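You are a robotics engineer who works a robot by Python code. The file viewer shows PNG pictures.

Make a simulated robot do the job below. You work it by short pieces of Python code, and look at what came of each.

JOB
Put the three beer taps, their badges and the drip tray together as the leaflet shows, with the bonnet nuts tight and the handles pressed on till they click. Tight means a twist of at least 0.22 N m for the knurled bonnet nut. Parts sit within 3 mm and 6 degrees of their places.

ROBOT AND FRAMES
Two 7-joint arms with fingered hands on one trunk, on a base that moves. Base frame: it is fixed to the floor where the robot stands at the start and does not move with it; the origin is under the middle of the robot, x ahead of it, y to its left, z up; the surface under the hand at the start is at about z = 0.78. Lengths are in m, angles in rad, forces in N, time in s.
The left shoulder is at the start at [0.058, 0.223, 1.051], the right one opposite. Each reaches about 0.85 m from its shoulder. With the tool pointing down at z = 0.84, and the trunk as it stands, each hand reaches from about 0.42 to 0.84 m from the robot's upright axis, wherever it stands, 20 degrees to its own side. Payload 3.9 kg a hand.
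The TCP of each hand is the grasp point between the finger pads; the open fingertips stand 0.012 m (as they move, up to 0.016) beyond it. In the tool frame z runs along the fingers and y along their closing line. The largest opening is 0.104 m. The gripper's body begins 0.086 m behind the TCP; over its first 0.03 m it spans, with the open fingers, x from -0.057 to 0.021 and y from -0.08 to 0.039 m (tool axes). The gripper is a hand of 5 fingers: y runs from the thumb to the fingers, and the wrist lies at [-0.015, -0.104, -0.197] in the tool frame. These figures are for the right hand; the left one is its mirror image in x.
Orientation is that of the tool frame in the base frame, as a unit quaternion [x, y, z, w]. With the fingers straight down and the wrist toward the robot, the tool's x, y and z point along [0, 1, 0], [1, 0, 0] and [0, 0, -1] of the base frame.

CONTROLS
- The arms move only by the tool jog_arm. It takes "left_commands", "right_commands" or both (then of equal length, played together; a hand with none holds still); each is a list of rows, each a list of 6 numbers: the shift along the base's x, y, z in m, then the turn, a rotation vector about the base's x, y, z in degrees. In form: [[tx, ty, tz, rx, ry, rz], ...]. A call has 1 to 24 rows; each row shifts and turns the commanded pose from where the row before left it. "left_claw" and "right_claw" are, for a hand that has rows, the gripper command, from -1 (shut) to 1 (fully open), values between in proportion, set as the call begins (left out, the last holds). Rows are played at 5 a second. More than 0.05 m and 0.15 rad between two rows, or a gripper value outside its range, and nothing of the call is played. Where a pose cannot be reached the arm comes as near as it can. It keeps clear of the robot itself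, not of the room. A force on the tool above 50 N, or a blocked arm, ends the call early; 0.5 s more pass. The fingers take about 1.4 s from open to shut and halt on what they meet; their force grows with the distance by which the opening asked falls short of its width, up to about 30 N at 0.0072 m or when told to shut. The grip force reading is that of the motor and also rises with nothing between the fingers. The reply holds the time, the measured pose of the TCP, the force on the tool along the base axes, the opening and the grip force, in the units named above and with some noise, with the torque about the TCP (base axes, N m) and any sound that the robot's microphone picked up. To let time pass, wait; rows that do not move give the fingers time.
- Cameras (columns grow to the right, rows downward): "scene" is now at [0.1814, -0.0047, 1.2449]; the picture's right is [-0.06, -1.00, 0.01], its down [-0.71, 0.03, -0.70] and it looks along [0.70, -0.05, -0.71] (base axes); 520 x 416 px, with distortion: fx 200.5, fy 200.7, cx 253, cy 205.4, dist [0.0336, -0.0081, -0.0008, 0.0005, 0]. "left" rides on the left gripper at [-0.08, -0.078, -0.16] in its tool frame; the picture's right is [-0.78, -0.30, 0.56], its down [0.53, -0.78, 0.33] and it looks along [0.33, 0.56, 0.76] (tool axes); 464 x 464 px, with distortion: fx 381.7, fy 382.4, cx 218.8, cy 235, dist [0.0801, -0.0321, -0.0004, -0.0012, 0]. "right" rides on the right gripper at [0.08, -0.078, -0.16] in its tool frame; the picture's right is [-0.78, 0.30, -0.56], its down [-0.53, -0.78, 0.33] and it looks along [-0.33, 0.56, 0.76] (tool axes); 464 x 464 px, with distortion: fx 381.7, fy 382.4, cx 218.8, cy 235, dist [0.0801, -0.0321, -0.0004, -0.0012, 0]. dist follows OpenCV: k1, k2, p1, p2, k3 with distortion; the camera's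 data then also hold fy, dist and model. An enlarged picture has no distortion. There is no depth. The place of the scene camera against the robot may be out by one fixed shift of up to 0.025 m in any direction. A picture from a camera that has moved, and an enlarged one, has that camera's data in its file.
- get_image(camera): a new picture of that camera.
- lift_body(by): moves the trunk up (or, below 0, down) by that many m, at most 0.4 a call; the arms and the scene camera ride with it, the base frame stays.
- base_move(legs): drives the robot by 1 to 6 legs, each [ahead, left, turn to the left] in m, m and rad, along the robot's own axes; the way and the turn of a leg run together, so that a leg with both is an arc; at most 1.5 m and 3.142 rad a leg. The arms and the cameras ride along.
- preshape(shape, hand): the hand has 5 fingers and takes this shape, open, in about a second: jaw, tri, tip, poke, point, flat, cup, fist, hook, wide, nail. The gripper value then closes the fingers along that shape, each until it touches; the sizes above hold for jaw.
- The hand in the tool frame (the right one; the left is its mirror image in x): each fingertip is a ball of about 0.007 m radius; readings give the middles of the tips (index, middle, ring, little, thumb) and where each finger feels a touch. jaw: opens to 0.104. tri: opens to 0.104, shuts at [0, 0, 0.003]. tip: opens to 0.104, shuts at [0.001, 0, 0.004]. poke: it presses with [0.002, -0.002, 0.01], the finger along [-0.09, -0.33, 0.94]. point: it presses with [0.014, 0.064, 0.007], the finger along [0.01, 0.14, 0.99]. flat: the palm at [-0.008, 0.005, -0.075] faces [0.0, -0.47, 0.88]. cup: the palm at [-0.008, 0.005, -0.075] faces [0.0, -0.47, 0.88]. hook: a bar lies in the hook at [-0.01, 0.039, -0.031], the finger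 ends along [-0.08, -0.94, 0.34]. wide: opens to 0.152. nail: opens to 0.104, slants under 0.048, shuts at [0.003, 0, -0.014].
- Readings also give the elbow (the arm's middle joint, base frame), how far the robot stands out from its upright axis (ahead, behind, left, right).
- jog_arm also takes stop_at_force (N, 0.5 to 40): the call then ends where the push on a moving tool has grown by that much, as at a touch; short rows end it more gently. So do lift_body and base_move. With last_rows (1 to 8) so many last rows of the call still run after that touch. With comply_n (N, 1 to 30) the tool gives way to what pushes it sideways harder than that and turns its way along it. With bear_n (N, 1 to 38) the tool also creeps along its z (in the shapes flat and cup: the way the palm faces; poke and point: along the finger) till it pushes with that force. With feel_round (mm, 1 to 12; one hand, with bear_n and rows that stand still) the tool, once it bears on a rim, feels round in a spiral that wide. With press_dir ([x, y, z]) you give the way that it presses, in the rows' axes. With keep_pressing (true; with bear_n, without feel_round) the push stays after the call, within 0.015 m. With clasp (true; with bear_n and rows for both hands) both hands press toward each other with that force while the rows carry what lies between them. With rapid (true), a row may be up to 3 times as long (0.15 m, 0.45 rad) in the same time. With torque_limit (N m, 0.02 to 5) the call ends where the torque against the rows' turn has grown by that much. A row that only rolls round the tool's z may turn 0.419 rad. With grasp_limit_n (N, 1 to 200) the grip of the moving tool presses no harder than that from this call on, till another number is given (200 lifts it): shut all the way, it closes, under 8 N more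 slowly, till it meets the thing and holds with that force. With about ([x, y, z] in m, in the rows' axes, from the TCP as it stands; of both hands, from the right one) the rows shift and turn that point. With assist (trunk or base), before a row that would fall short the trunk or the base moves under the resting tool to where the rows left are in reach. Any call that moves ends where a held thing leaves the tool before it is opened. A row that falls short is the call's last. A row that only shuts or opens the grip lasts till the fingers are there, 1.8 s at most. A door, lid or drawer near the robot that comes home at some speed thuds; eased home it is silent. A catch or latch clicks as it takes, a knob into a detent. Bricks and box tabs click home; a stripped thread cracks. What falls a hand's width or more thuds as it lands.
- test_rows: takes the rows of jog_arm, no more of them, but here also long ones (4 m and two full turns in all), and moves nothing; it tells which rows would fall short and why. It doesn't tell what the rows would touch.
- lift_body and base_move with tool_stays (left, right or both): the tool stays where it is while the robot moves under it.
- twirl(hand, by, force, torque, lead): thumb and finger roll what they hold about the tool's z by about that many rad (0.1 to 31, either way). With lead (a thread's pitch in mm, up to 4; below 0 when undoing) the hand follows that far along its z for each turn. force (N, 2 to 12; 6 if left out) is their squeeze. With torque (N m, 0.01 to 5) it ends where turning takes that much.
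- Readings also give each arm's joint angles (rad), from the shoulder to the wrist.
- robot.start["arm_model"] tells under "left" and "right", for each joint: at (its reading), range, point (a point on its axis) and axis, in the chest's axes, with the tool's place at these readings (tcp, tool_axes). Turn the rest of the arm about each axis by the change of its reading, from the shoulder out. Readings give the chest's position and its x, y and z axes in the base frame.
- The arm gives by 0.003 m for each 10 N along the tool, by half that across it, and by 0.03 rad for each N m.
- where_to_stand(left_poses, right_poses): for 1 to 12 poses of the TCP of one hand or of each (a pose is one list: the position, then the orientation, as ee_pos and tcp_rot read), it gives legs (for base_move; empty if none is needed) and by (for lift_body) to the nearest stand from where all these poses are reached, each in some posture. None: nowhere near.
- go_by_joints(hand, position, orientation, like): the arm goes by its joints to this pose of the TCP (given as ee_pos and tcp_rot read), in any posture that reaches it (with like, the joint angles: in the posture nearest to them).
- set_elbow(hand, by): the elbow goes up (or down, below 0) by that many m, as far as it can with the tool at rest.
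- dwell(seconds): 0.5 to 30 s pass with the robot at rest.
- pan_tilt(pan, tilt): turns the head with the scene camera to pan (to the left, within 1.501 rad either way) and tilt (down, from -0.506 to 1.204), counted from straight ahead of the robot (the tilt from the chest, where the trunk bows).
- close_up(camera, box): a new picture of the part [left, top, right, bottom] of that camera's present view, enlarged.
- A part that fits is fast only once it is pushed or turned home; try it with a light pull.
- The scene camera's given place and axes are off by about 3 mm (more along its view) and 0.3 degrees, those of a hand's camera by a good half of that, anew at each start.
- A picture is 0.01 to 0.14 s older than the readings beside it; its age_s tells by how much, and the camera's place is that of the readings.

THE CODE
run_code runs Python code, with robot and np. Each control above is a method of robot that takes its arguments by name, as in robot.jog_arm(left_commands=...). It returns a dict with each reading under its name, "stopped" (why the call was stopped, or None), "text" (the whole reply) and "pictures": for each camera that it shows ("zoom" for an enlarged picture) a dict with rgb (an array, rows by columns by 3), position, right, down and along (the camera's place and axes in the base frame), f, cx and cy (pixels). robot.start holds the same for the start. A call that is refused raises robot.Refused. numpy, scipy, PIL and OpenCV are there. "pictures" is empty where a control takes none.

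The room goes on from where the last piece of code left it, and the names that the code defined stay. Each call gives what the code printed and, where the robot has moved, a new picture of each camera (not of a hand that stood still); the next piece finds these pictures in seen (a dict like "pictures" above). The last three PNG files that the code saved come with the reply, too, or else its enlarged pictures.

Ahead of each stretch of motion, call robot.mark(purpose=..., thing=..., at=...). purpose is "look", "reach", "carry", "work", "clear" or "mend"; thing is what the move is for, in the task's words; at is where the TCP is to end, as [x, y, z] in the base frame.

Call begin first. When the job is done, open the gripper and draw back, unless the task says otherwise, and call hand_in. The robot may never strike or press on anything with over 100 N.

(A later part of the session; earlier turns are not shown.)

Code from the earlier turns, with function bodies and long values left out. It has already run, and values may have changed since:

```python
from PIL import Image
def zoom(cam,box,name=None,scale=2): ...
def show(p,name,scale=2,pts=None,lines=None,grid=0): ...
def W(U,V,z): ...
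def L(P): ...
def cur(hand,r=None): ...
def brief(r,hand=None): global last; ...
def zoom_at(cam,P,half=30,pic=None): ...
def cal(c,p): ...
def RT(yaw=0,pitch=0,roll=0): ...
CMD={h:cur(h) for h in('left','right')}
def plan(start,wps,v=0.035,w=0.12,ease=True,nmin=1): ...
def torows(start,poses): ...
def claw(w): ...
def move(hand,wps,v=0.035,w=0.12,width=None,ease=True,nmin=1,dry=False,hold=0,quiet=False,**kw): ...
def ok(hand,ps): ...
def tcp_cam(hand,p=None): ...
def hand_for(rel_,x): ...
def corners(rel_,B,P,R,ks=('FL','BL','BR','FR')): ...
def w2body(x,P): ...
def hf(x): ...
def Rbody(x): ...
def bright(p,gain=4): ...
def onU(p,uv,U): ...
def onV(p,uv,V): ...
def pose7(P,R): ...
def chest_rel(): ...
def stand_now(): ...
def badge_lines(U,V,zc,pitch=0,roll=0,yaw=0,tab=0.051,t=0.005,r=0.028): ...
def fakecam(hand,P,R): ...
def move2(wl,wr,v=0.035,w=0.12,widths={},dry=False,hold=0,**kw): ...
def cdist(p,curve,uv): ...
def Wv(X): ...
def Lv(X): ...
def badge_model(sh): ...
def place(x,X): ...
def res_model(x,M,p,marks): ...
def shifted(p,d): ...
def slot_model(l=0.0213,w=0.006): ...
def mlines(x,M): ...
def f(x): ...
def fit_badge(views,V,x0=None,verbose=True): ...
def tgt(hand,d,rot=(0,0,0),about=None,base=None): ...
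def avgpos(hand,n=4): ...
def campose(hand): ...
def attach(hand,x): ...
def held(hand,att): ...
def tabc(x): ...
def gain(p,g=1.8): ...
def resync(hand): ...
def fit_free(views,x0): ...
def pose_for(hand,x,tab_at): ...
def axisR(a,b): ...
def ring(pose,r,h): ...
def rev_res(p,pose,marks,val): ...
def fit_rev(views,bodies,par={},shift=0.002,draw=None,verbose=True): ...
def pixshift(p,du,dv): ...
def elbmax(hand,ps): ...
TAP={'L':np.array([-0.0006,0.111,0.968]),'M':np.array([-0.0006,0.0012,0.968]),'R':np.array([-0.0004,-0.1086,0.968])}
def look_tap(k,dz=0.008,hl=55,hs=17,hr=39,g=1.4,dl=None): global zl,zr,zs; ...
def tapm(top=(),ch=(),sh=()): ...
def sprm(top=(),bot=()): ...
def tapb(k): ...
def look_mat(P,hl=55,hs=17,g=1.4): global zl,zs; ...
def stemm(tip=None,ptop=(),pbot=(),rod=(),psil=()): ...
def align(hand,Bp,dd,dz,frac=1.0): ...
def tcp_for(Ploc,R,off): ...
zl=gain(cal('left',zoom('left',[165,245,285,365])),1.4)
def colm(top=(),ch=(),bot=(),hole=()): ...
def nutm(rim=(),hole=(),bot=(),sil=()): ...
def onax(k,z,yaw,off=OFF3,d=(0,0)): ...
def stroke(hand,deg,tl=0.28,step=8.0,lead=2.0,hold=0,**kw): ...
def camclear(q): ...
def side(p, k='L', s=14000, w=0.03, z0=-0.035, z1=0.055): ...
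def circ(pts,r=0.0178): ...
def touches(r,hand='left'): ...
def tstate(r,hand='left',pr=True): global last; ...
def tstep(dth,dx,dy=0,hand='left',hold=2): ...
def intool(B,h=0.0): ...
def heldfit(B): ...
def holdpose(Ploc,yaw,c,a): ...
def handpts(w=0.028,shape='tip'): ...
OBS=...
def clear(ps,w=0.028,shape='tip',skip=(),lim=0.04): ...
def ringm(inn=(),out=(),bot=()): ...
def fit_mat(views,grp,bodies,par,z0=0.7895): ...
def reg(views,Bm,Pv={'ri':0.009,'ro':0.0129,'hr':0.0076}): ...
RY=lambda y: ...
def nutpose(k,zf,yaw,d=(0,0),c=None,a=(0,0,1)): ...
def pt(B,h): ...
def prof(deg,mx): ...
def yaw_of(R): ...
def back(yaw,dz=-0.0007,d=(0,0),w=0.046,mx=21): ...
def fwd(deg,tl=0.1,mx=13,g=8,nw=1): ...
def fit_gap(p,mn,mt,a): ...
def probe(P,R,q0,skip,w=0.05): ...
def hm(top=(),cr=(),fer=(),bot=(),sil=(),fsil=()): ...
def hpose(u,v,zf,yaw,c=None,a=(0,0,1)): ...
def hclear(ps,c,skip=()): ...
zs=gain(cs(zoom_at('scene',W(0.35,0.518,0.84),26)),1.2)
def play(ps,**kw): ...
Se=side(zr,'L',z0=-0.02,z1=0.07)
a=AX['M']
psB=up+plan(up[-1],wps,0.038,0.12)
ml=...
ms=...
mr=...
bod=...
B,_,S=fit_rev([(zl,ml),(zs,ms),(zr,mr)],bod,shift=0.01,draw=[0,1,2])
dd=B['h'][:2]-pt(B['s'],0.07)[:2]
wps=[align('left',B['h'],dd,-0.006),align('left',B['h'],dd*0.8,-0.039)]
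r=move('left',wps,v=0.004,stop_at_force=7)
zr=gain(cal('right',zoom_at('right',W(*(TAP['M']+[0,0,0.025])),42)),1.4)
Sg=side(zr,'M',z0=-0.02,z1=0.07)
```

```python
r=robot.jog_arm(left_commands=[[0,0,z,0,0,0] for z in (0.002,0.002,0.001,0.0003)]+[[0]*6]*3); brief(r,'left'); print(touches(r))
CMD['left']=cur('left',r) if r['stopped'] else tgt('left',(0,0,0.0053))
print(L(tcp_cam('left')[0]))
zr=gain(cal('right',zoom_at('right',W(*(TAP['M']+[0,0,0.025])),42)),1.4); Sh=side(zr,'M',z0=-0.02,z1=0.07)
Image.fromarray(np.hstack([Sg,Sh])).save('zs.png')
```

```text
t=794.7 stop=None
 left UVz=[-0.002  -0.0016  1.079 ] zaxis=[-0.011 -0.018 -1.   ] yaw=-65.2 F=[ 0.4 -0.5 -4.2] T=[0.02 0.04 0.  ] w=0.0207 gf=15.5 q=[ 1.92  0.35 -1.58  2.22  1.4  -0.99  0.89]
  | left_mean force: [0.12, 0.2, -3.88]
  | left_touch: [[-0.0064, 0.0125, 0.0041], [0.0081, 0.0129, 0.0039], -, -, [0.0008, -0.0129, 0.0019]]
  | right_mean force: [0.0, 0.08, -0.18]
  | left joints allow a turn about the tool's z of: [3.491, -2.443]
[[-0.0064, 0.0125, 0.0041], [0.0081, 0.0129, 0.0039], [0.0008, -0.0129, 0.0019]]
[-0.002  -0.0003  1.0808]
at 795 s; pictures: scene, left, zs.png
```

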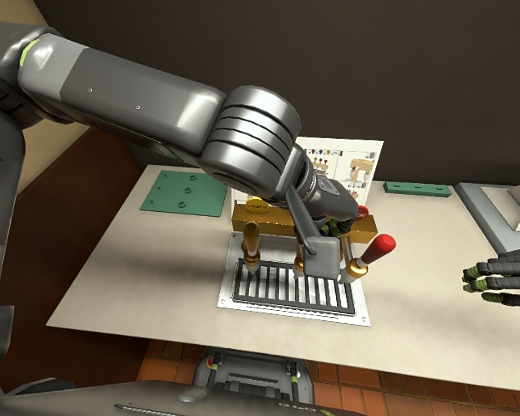

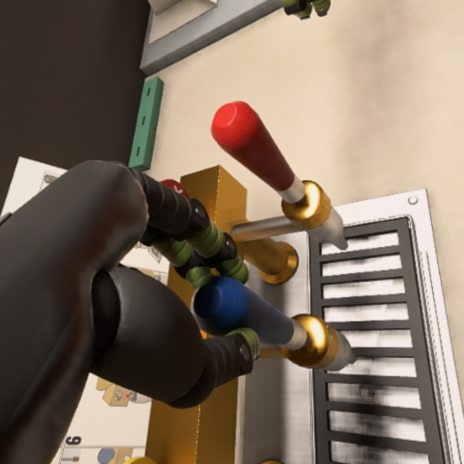

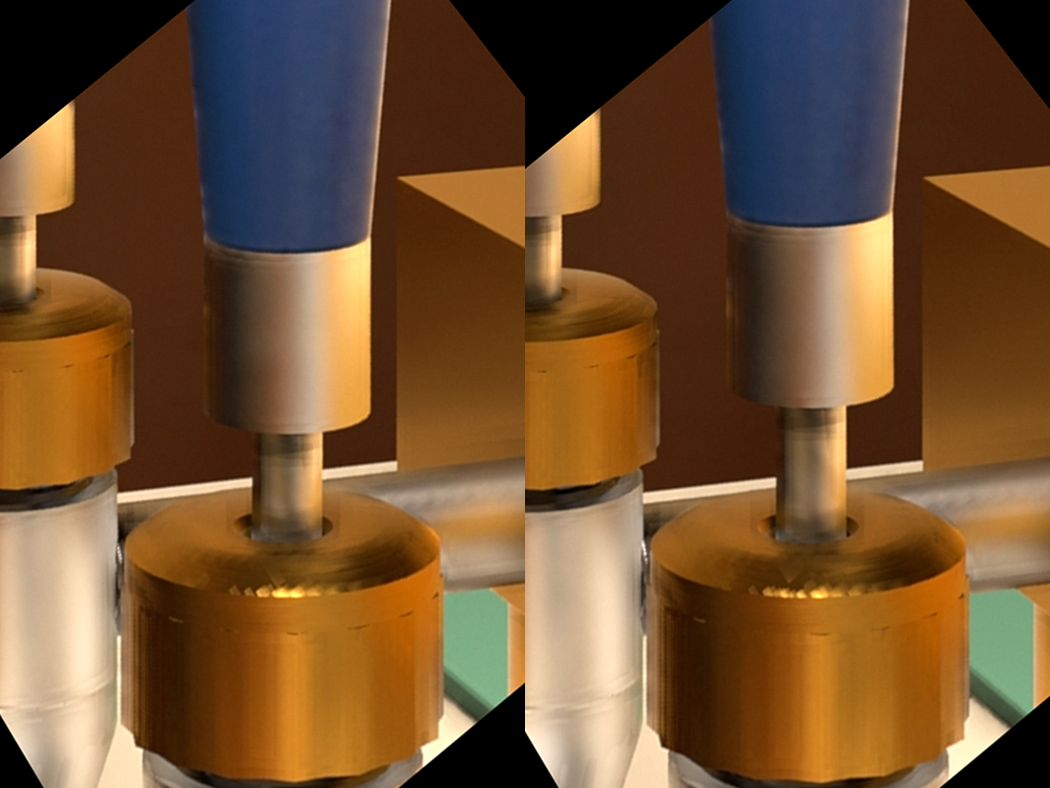

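```python
OBS['hM']=(-0.002,0.0,0.99,1.096,0.01,0.016)
l0=L(CMD['left'][0]); Pdown=tgt('left',(0,0,-0.005))
w1=[tgt('left',(0,0,0.016),base=Pdown),(W(l0[0]+0.002,l0[1]+0.002,1.128),RT(-65))]
w2=[(W(0.03,0.08,1.15),RT(-65)),(W(0.06,0.20,1.14),RT(-65)),(W(0.075,0.30,1.10),RT(-65))]
p1=plan(Pdown,w1,0.018,0.12); p2=plan(p1[-1],w2,0.033,0.12)
okk=ok('left',p1+p2); e=elbmax('left',p1+p2); print(okk,clear(p1,0.05,'tri'),clear(p2,0.104,'tri'))
if okk and e<0.605:
    robot.mark(purpose='clear',thing='blue handle; draw back from the taps',at=[float(x) for x in w2[-1][0]])
    r=move('left',[Pdown],v=0.0025,ease=False)
    r=play([CMD['left']]+p1,left_claw=claw(0.05),grasp_limit_n=8)
    if not r['stopped']:
        r=robot.jog_arm(left_commands=torows(CMD['left'],p2),left_claw=1.0,right_commands=[[0]*6]*len(p2),right_claw=1.0); brief(r); CMD['left']=p2[-1]
```

```text
elbow V max 0.614 (worst posture 0.614)
True {'hM': (0.007, 'thumb', 1)} {'hL': (0.036, 'thumb', 1), 'hM': (0.039, 'index', 0)}
at 795 s; pictures: scene
```

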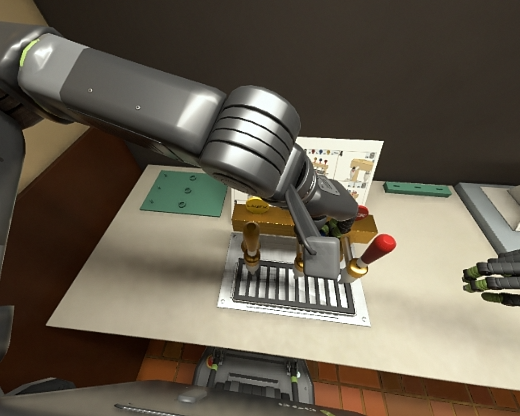

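```python
w2=[(W(0.03,0.08,1.15),RT(-65)),(W(0.08,0.20,1.145),RT(-65)),(W(0.14,0.30,1.11),RT(-65))]
p2=plan(p1[-1],w2,0.033,0.12)
okk=ok('left',p1+p2); e=elbmax('left',p1+p2); print(okk,clear(p2,0.104,'tri'))
if okk and e<0.605:
    robot.mark(purpose='clear',thing='blue handle; draw back from the taps',at=[float(x) for x in w2[-1][0]])
    r=move('left',[Pdown],v=0.0025,ease=False)
    r=play([CMD['left']]+p1,left_claw=claw(0.05),grasp_limit_n=8)
    if not r['stopped']:
        r=robot.jog_arm(left_commands=torows(CMD['left'],p2),left_claw=1.0,right_commands=[[0]*6]*len(p2),right_claw=1.0); brief(r); CMD['left']=p2[-1]
    z=zoom_at('scene',W(0.05,0.0,0.93),85); show(z,'zs.png',2)
    pr=robot.get_image(camera='right')['pictures']['right']; show(pr,'r.png',2)
    pl=robot.get_image(camera='left')['pictures']['left']; show(pl,'l.png',2)
```

```text
elbow V max 0.593 (worst posture 0.593)
True {'hL': (0.036, 'thumb', 1), 'hM': (0.039, 'index', 0)}
t=795.8 stop=None
 left UVz=[-0.002   0.0007  1.0756] zaxis=[-0.011 -0.02  -1.   ] yaw=-65.0 F=[-0.   0.4  1.2] T=[-0.01  0.01  0.03] w=0.0208 gf=16.3 q=[ 1.92  0.35 -1.58  2.22  1.38 -0.99  0.89]
  | left_touch: [[-0.0059, 0.0126, 0.0033], [0.0083, 0.0136, 0.0036], -, -, [0.0007, -0.0138, 0.002]]
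  | left joints allow a turn about the tool's z of: [3.665, -2.269]
  meas-cmd [-0.0002  0.001  -0.0013] 0.11
t=799.2 stop=None
 left UVz=[0.0011 0.0039 1.1268] zaxis=[-0.003 -0.005 -1.   ] yaw=-65.0 F=[-0.2  0.6  0.6] T=[ 0.02 -0.    0.03] w=0.0505 gf=0.0 q=[ 2.    0.36 -1.48  2.16  1.57 -1.05  0.8 ]
  | left joints allow a turn about the tool's z of: [3.491, -2.443]
t=802.6 stop=None
 left UVz=[0.1397 0.2999 1.1097] zaxis=[-0.001  0.004 -1.   ] yaw=-65.0 F=[ 0.2  0.3 -0.5] T=[ 0.02  0.01 -0.05] w=0.0970 gf=0.0 q=[ 1.73  1.13 -1.39  1.9   1.94 -1.23 -0.35]
 right UVz=[-0.0282 -0.3014  0.9999] zaxis=[ 0.137  0.383 -0.914] yaw=69.8 F=[0.6 0.1 0. ] T=[0. 0. 0.] w=0.0953 gf=0.1 q=[ 1.87  2.   -1.94  1.95  2.48 -1.25 -1.46]
  | left joints allow a turn about the tool's z of: [2.618, -3.491]
  | right joints allow a turn about the tool's z of: [1.222, -2.269]
at 806 s; pictures: scene, right, left, zs.png, r.png, l.png
```

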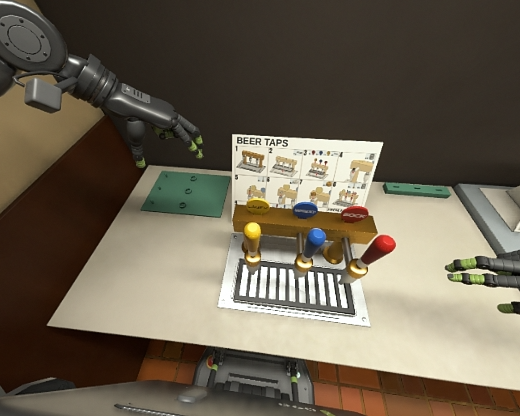

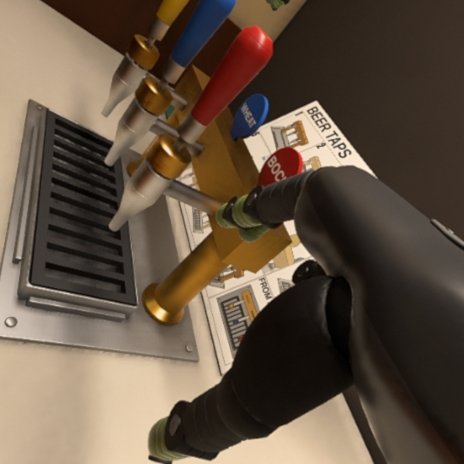

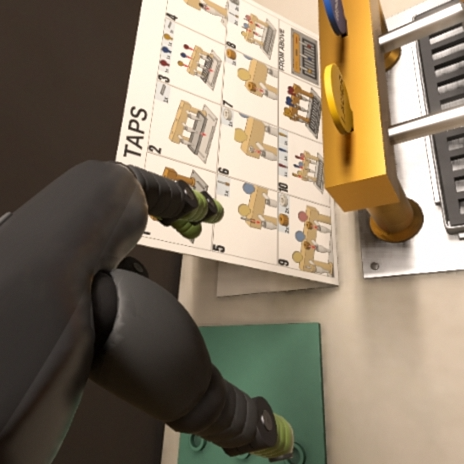

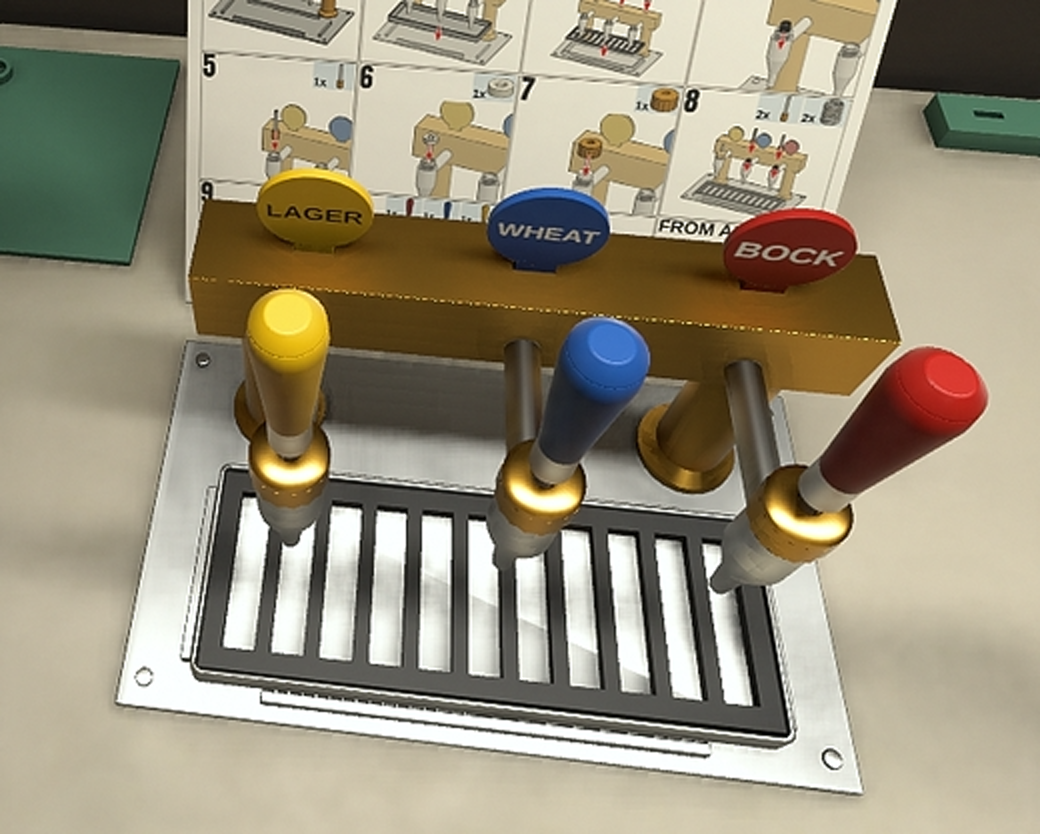

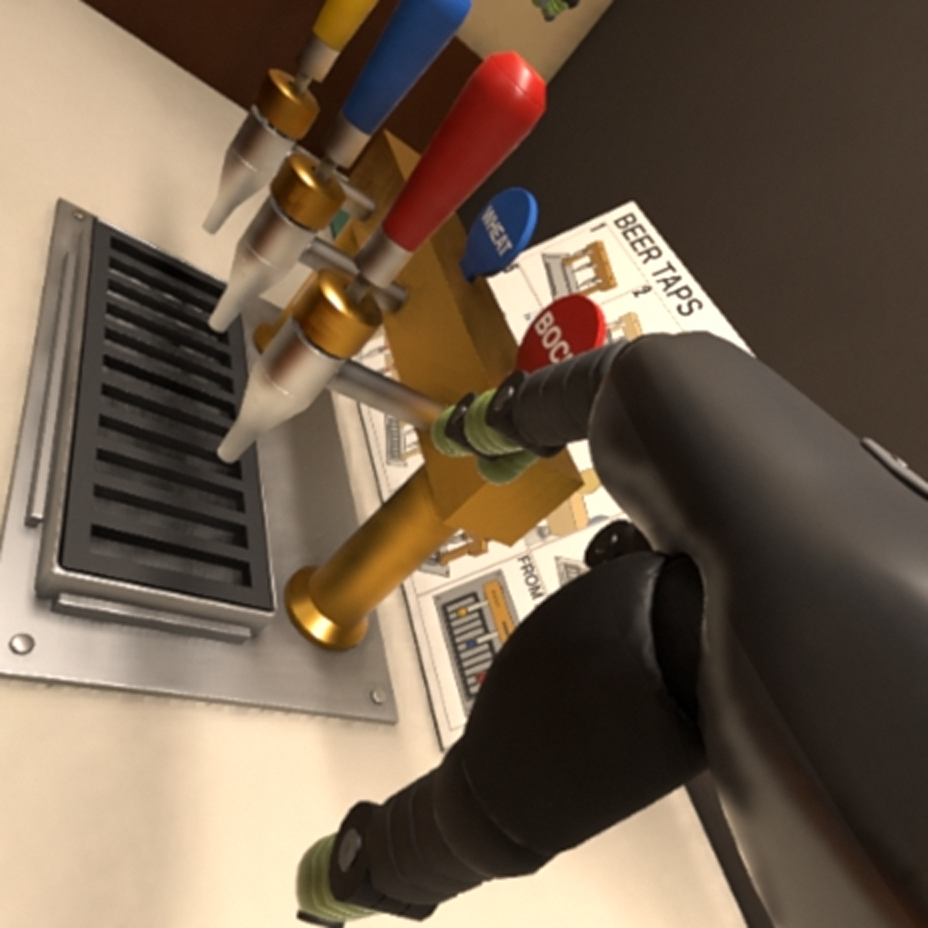

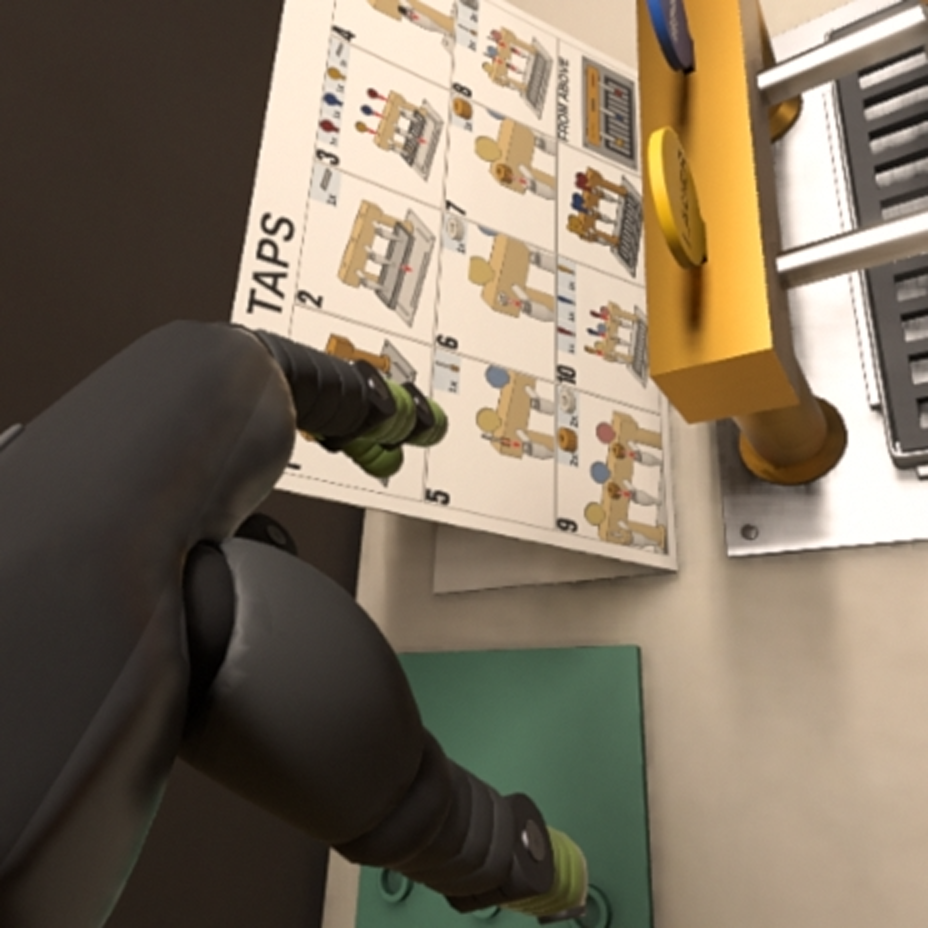

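```python
z=zoom('left',[235,25,375,165]); im=np.rot90(np.clip(z['rgb']*1.1,0,255).astype(np.uint8),-1); Image.fromarray(np.ascontiguousarray(im)).resize((1000,1000),Image.LANCZOS).save('leaf.png')
ims=[]
for k in 'LMR':
    zz=gain(cal('right',zoom_at('right',W(*(TAP[k]+[0,0,0.015])),48)),1.4); ims.append(side(zz,k,s=10000,z0=-0.025,z1=0.06))
Image.fromarray(np.hstack(ims)).save('taps.png')
z=zoom_at('scene',W(0.1086,0.0,1.0),45); show(gain(z,1.2),'zs.png',2)
```

```text
at 813 s; pictures: leaf.png, taps.png, zs.png
```

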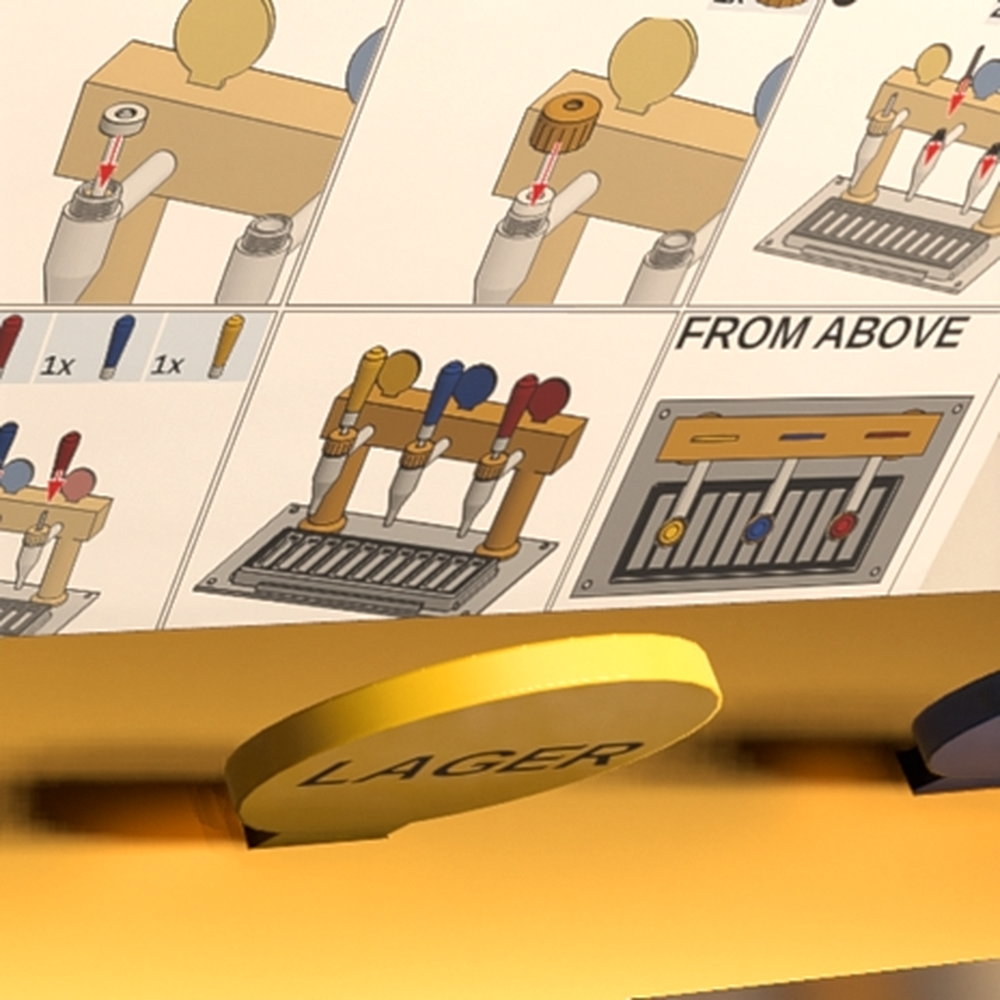

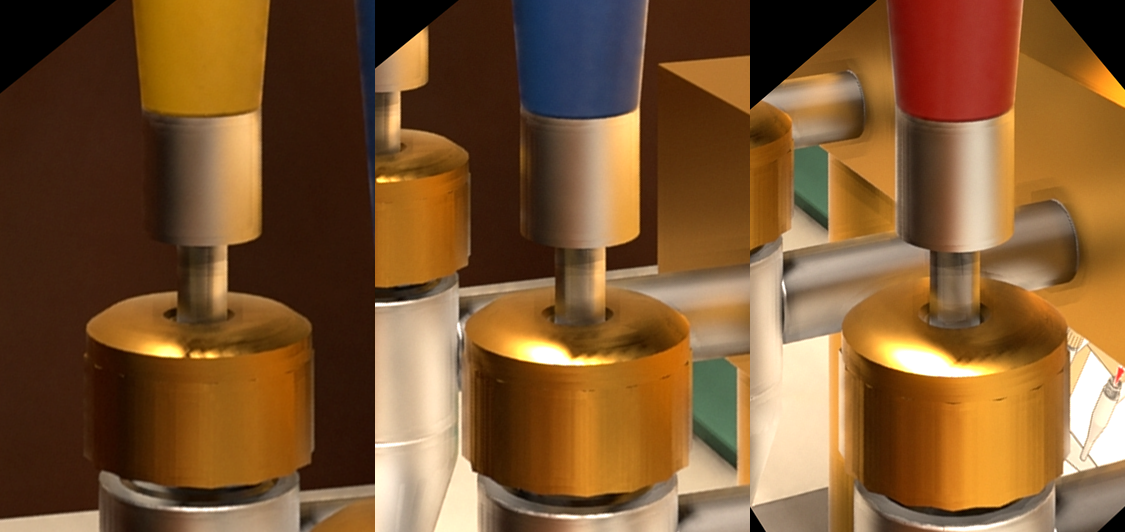

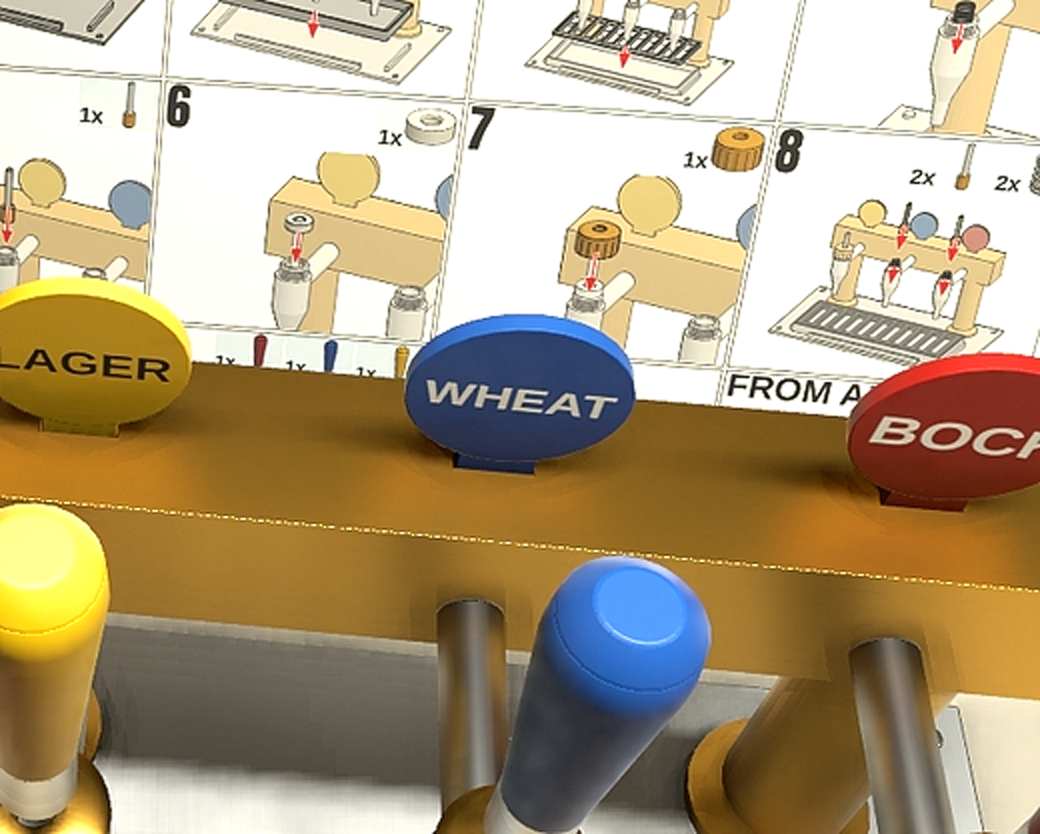

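Request:
hand_in()

```text
Handed in.
```

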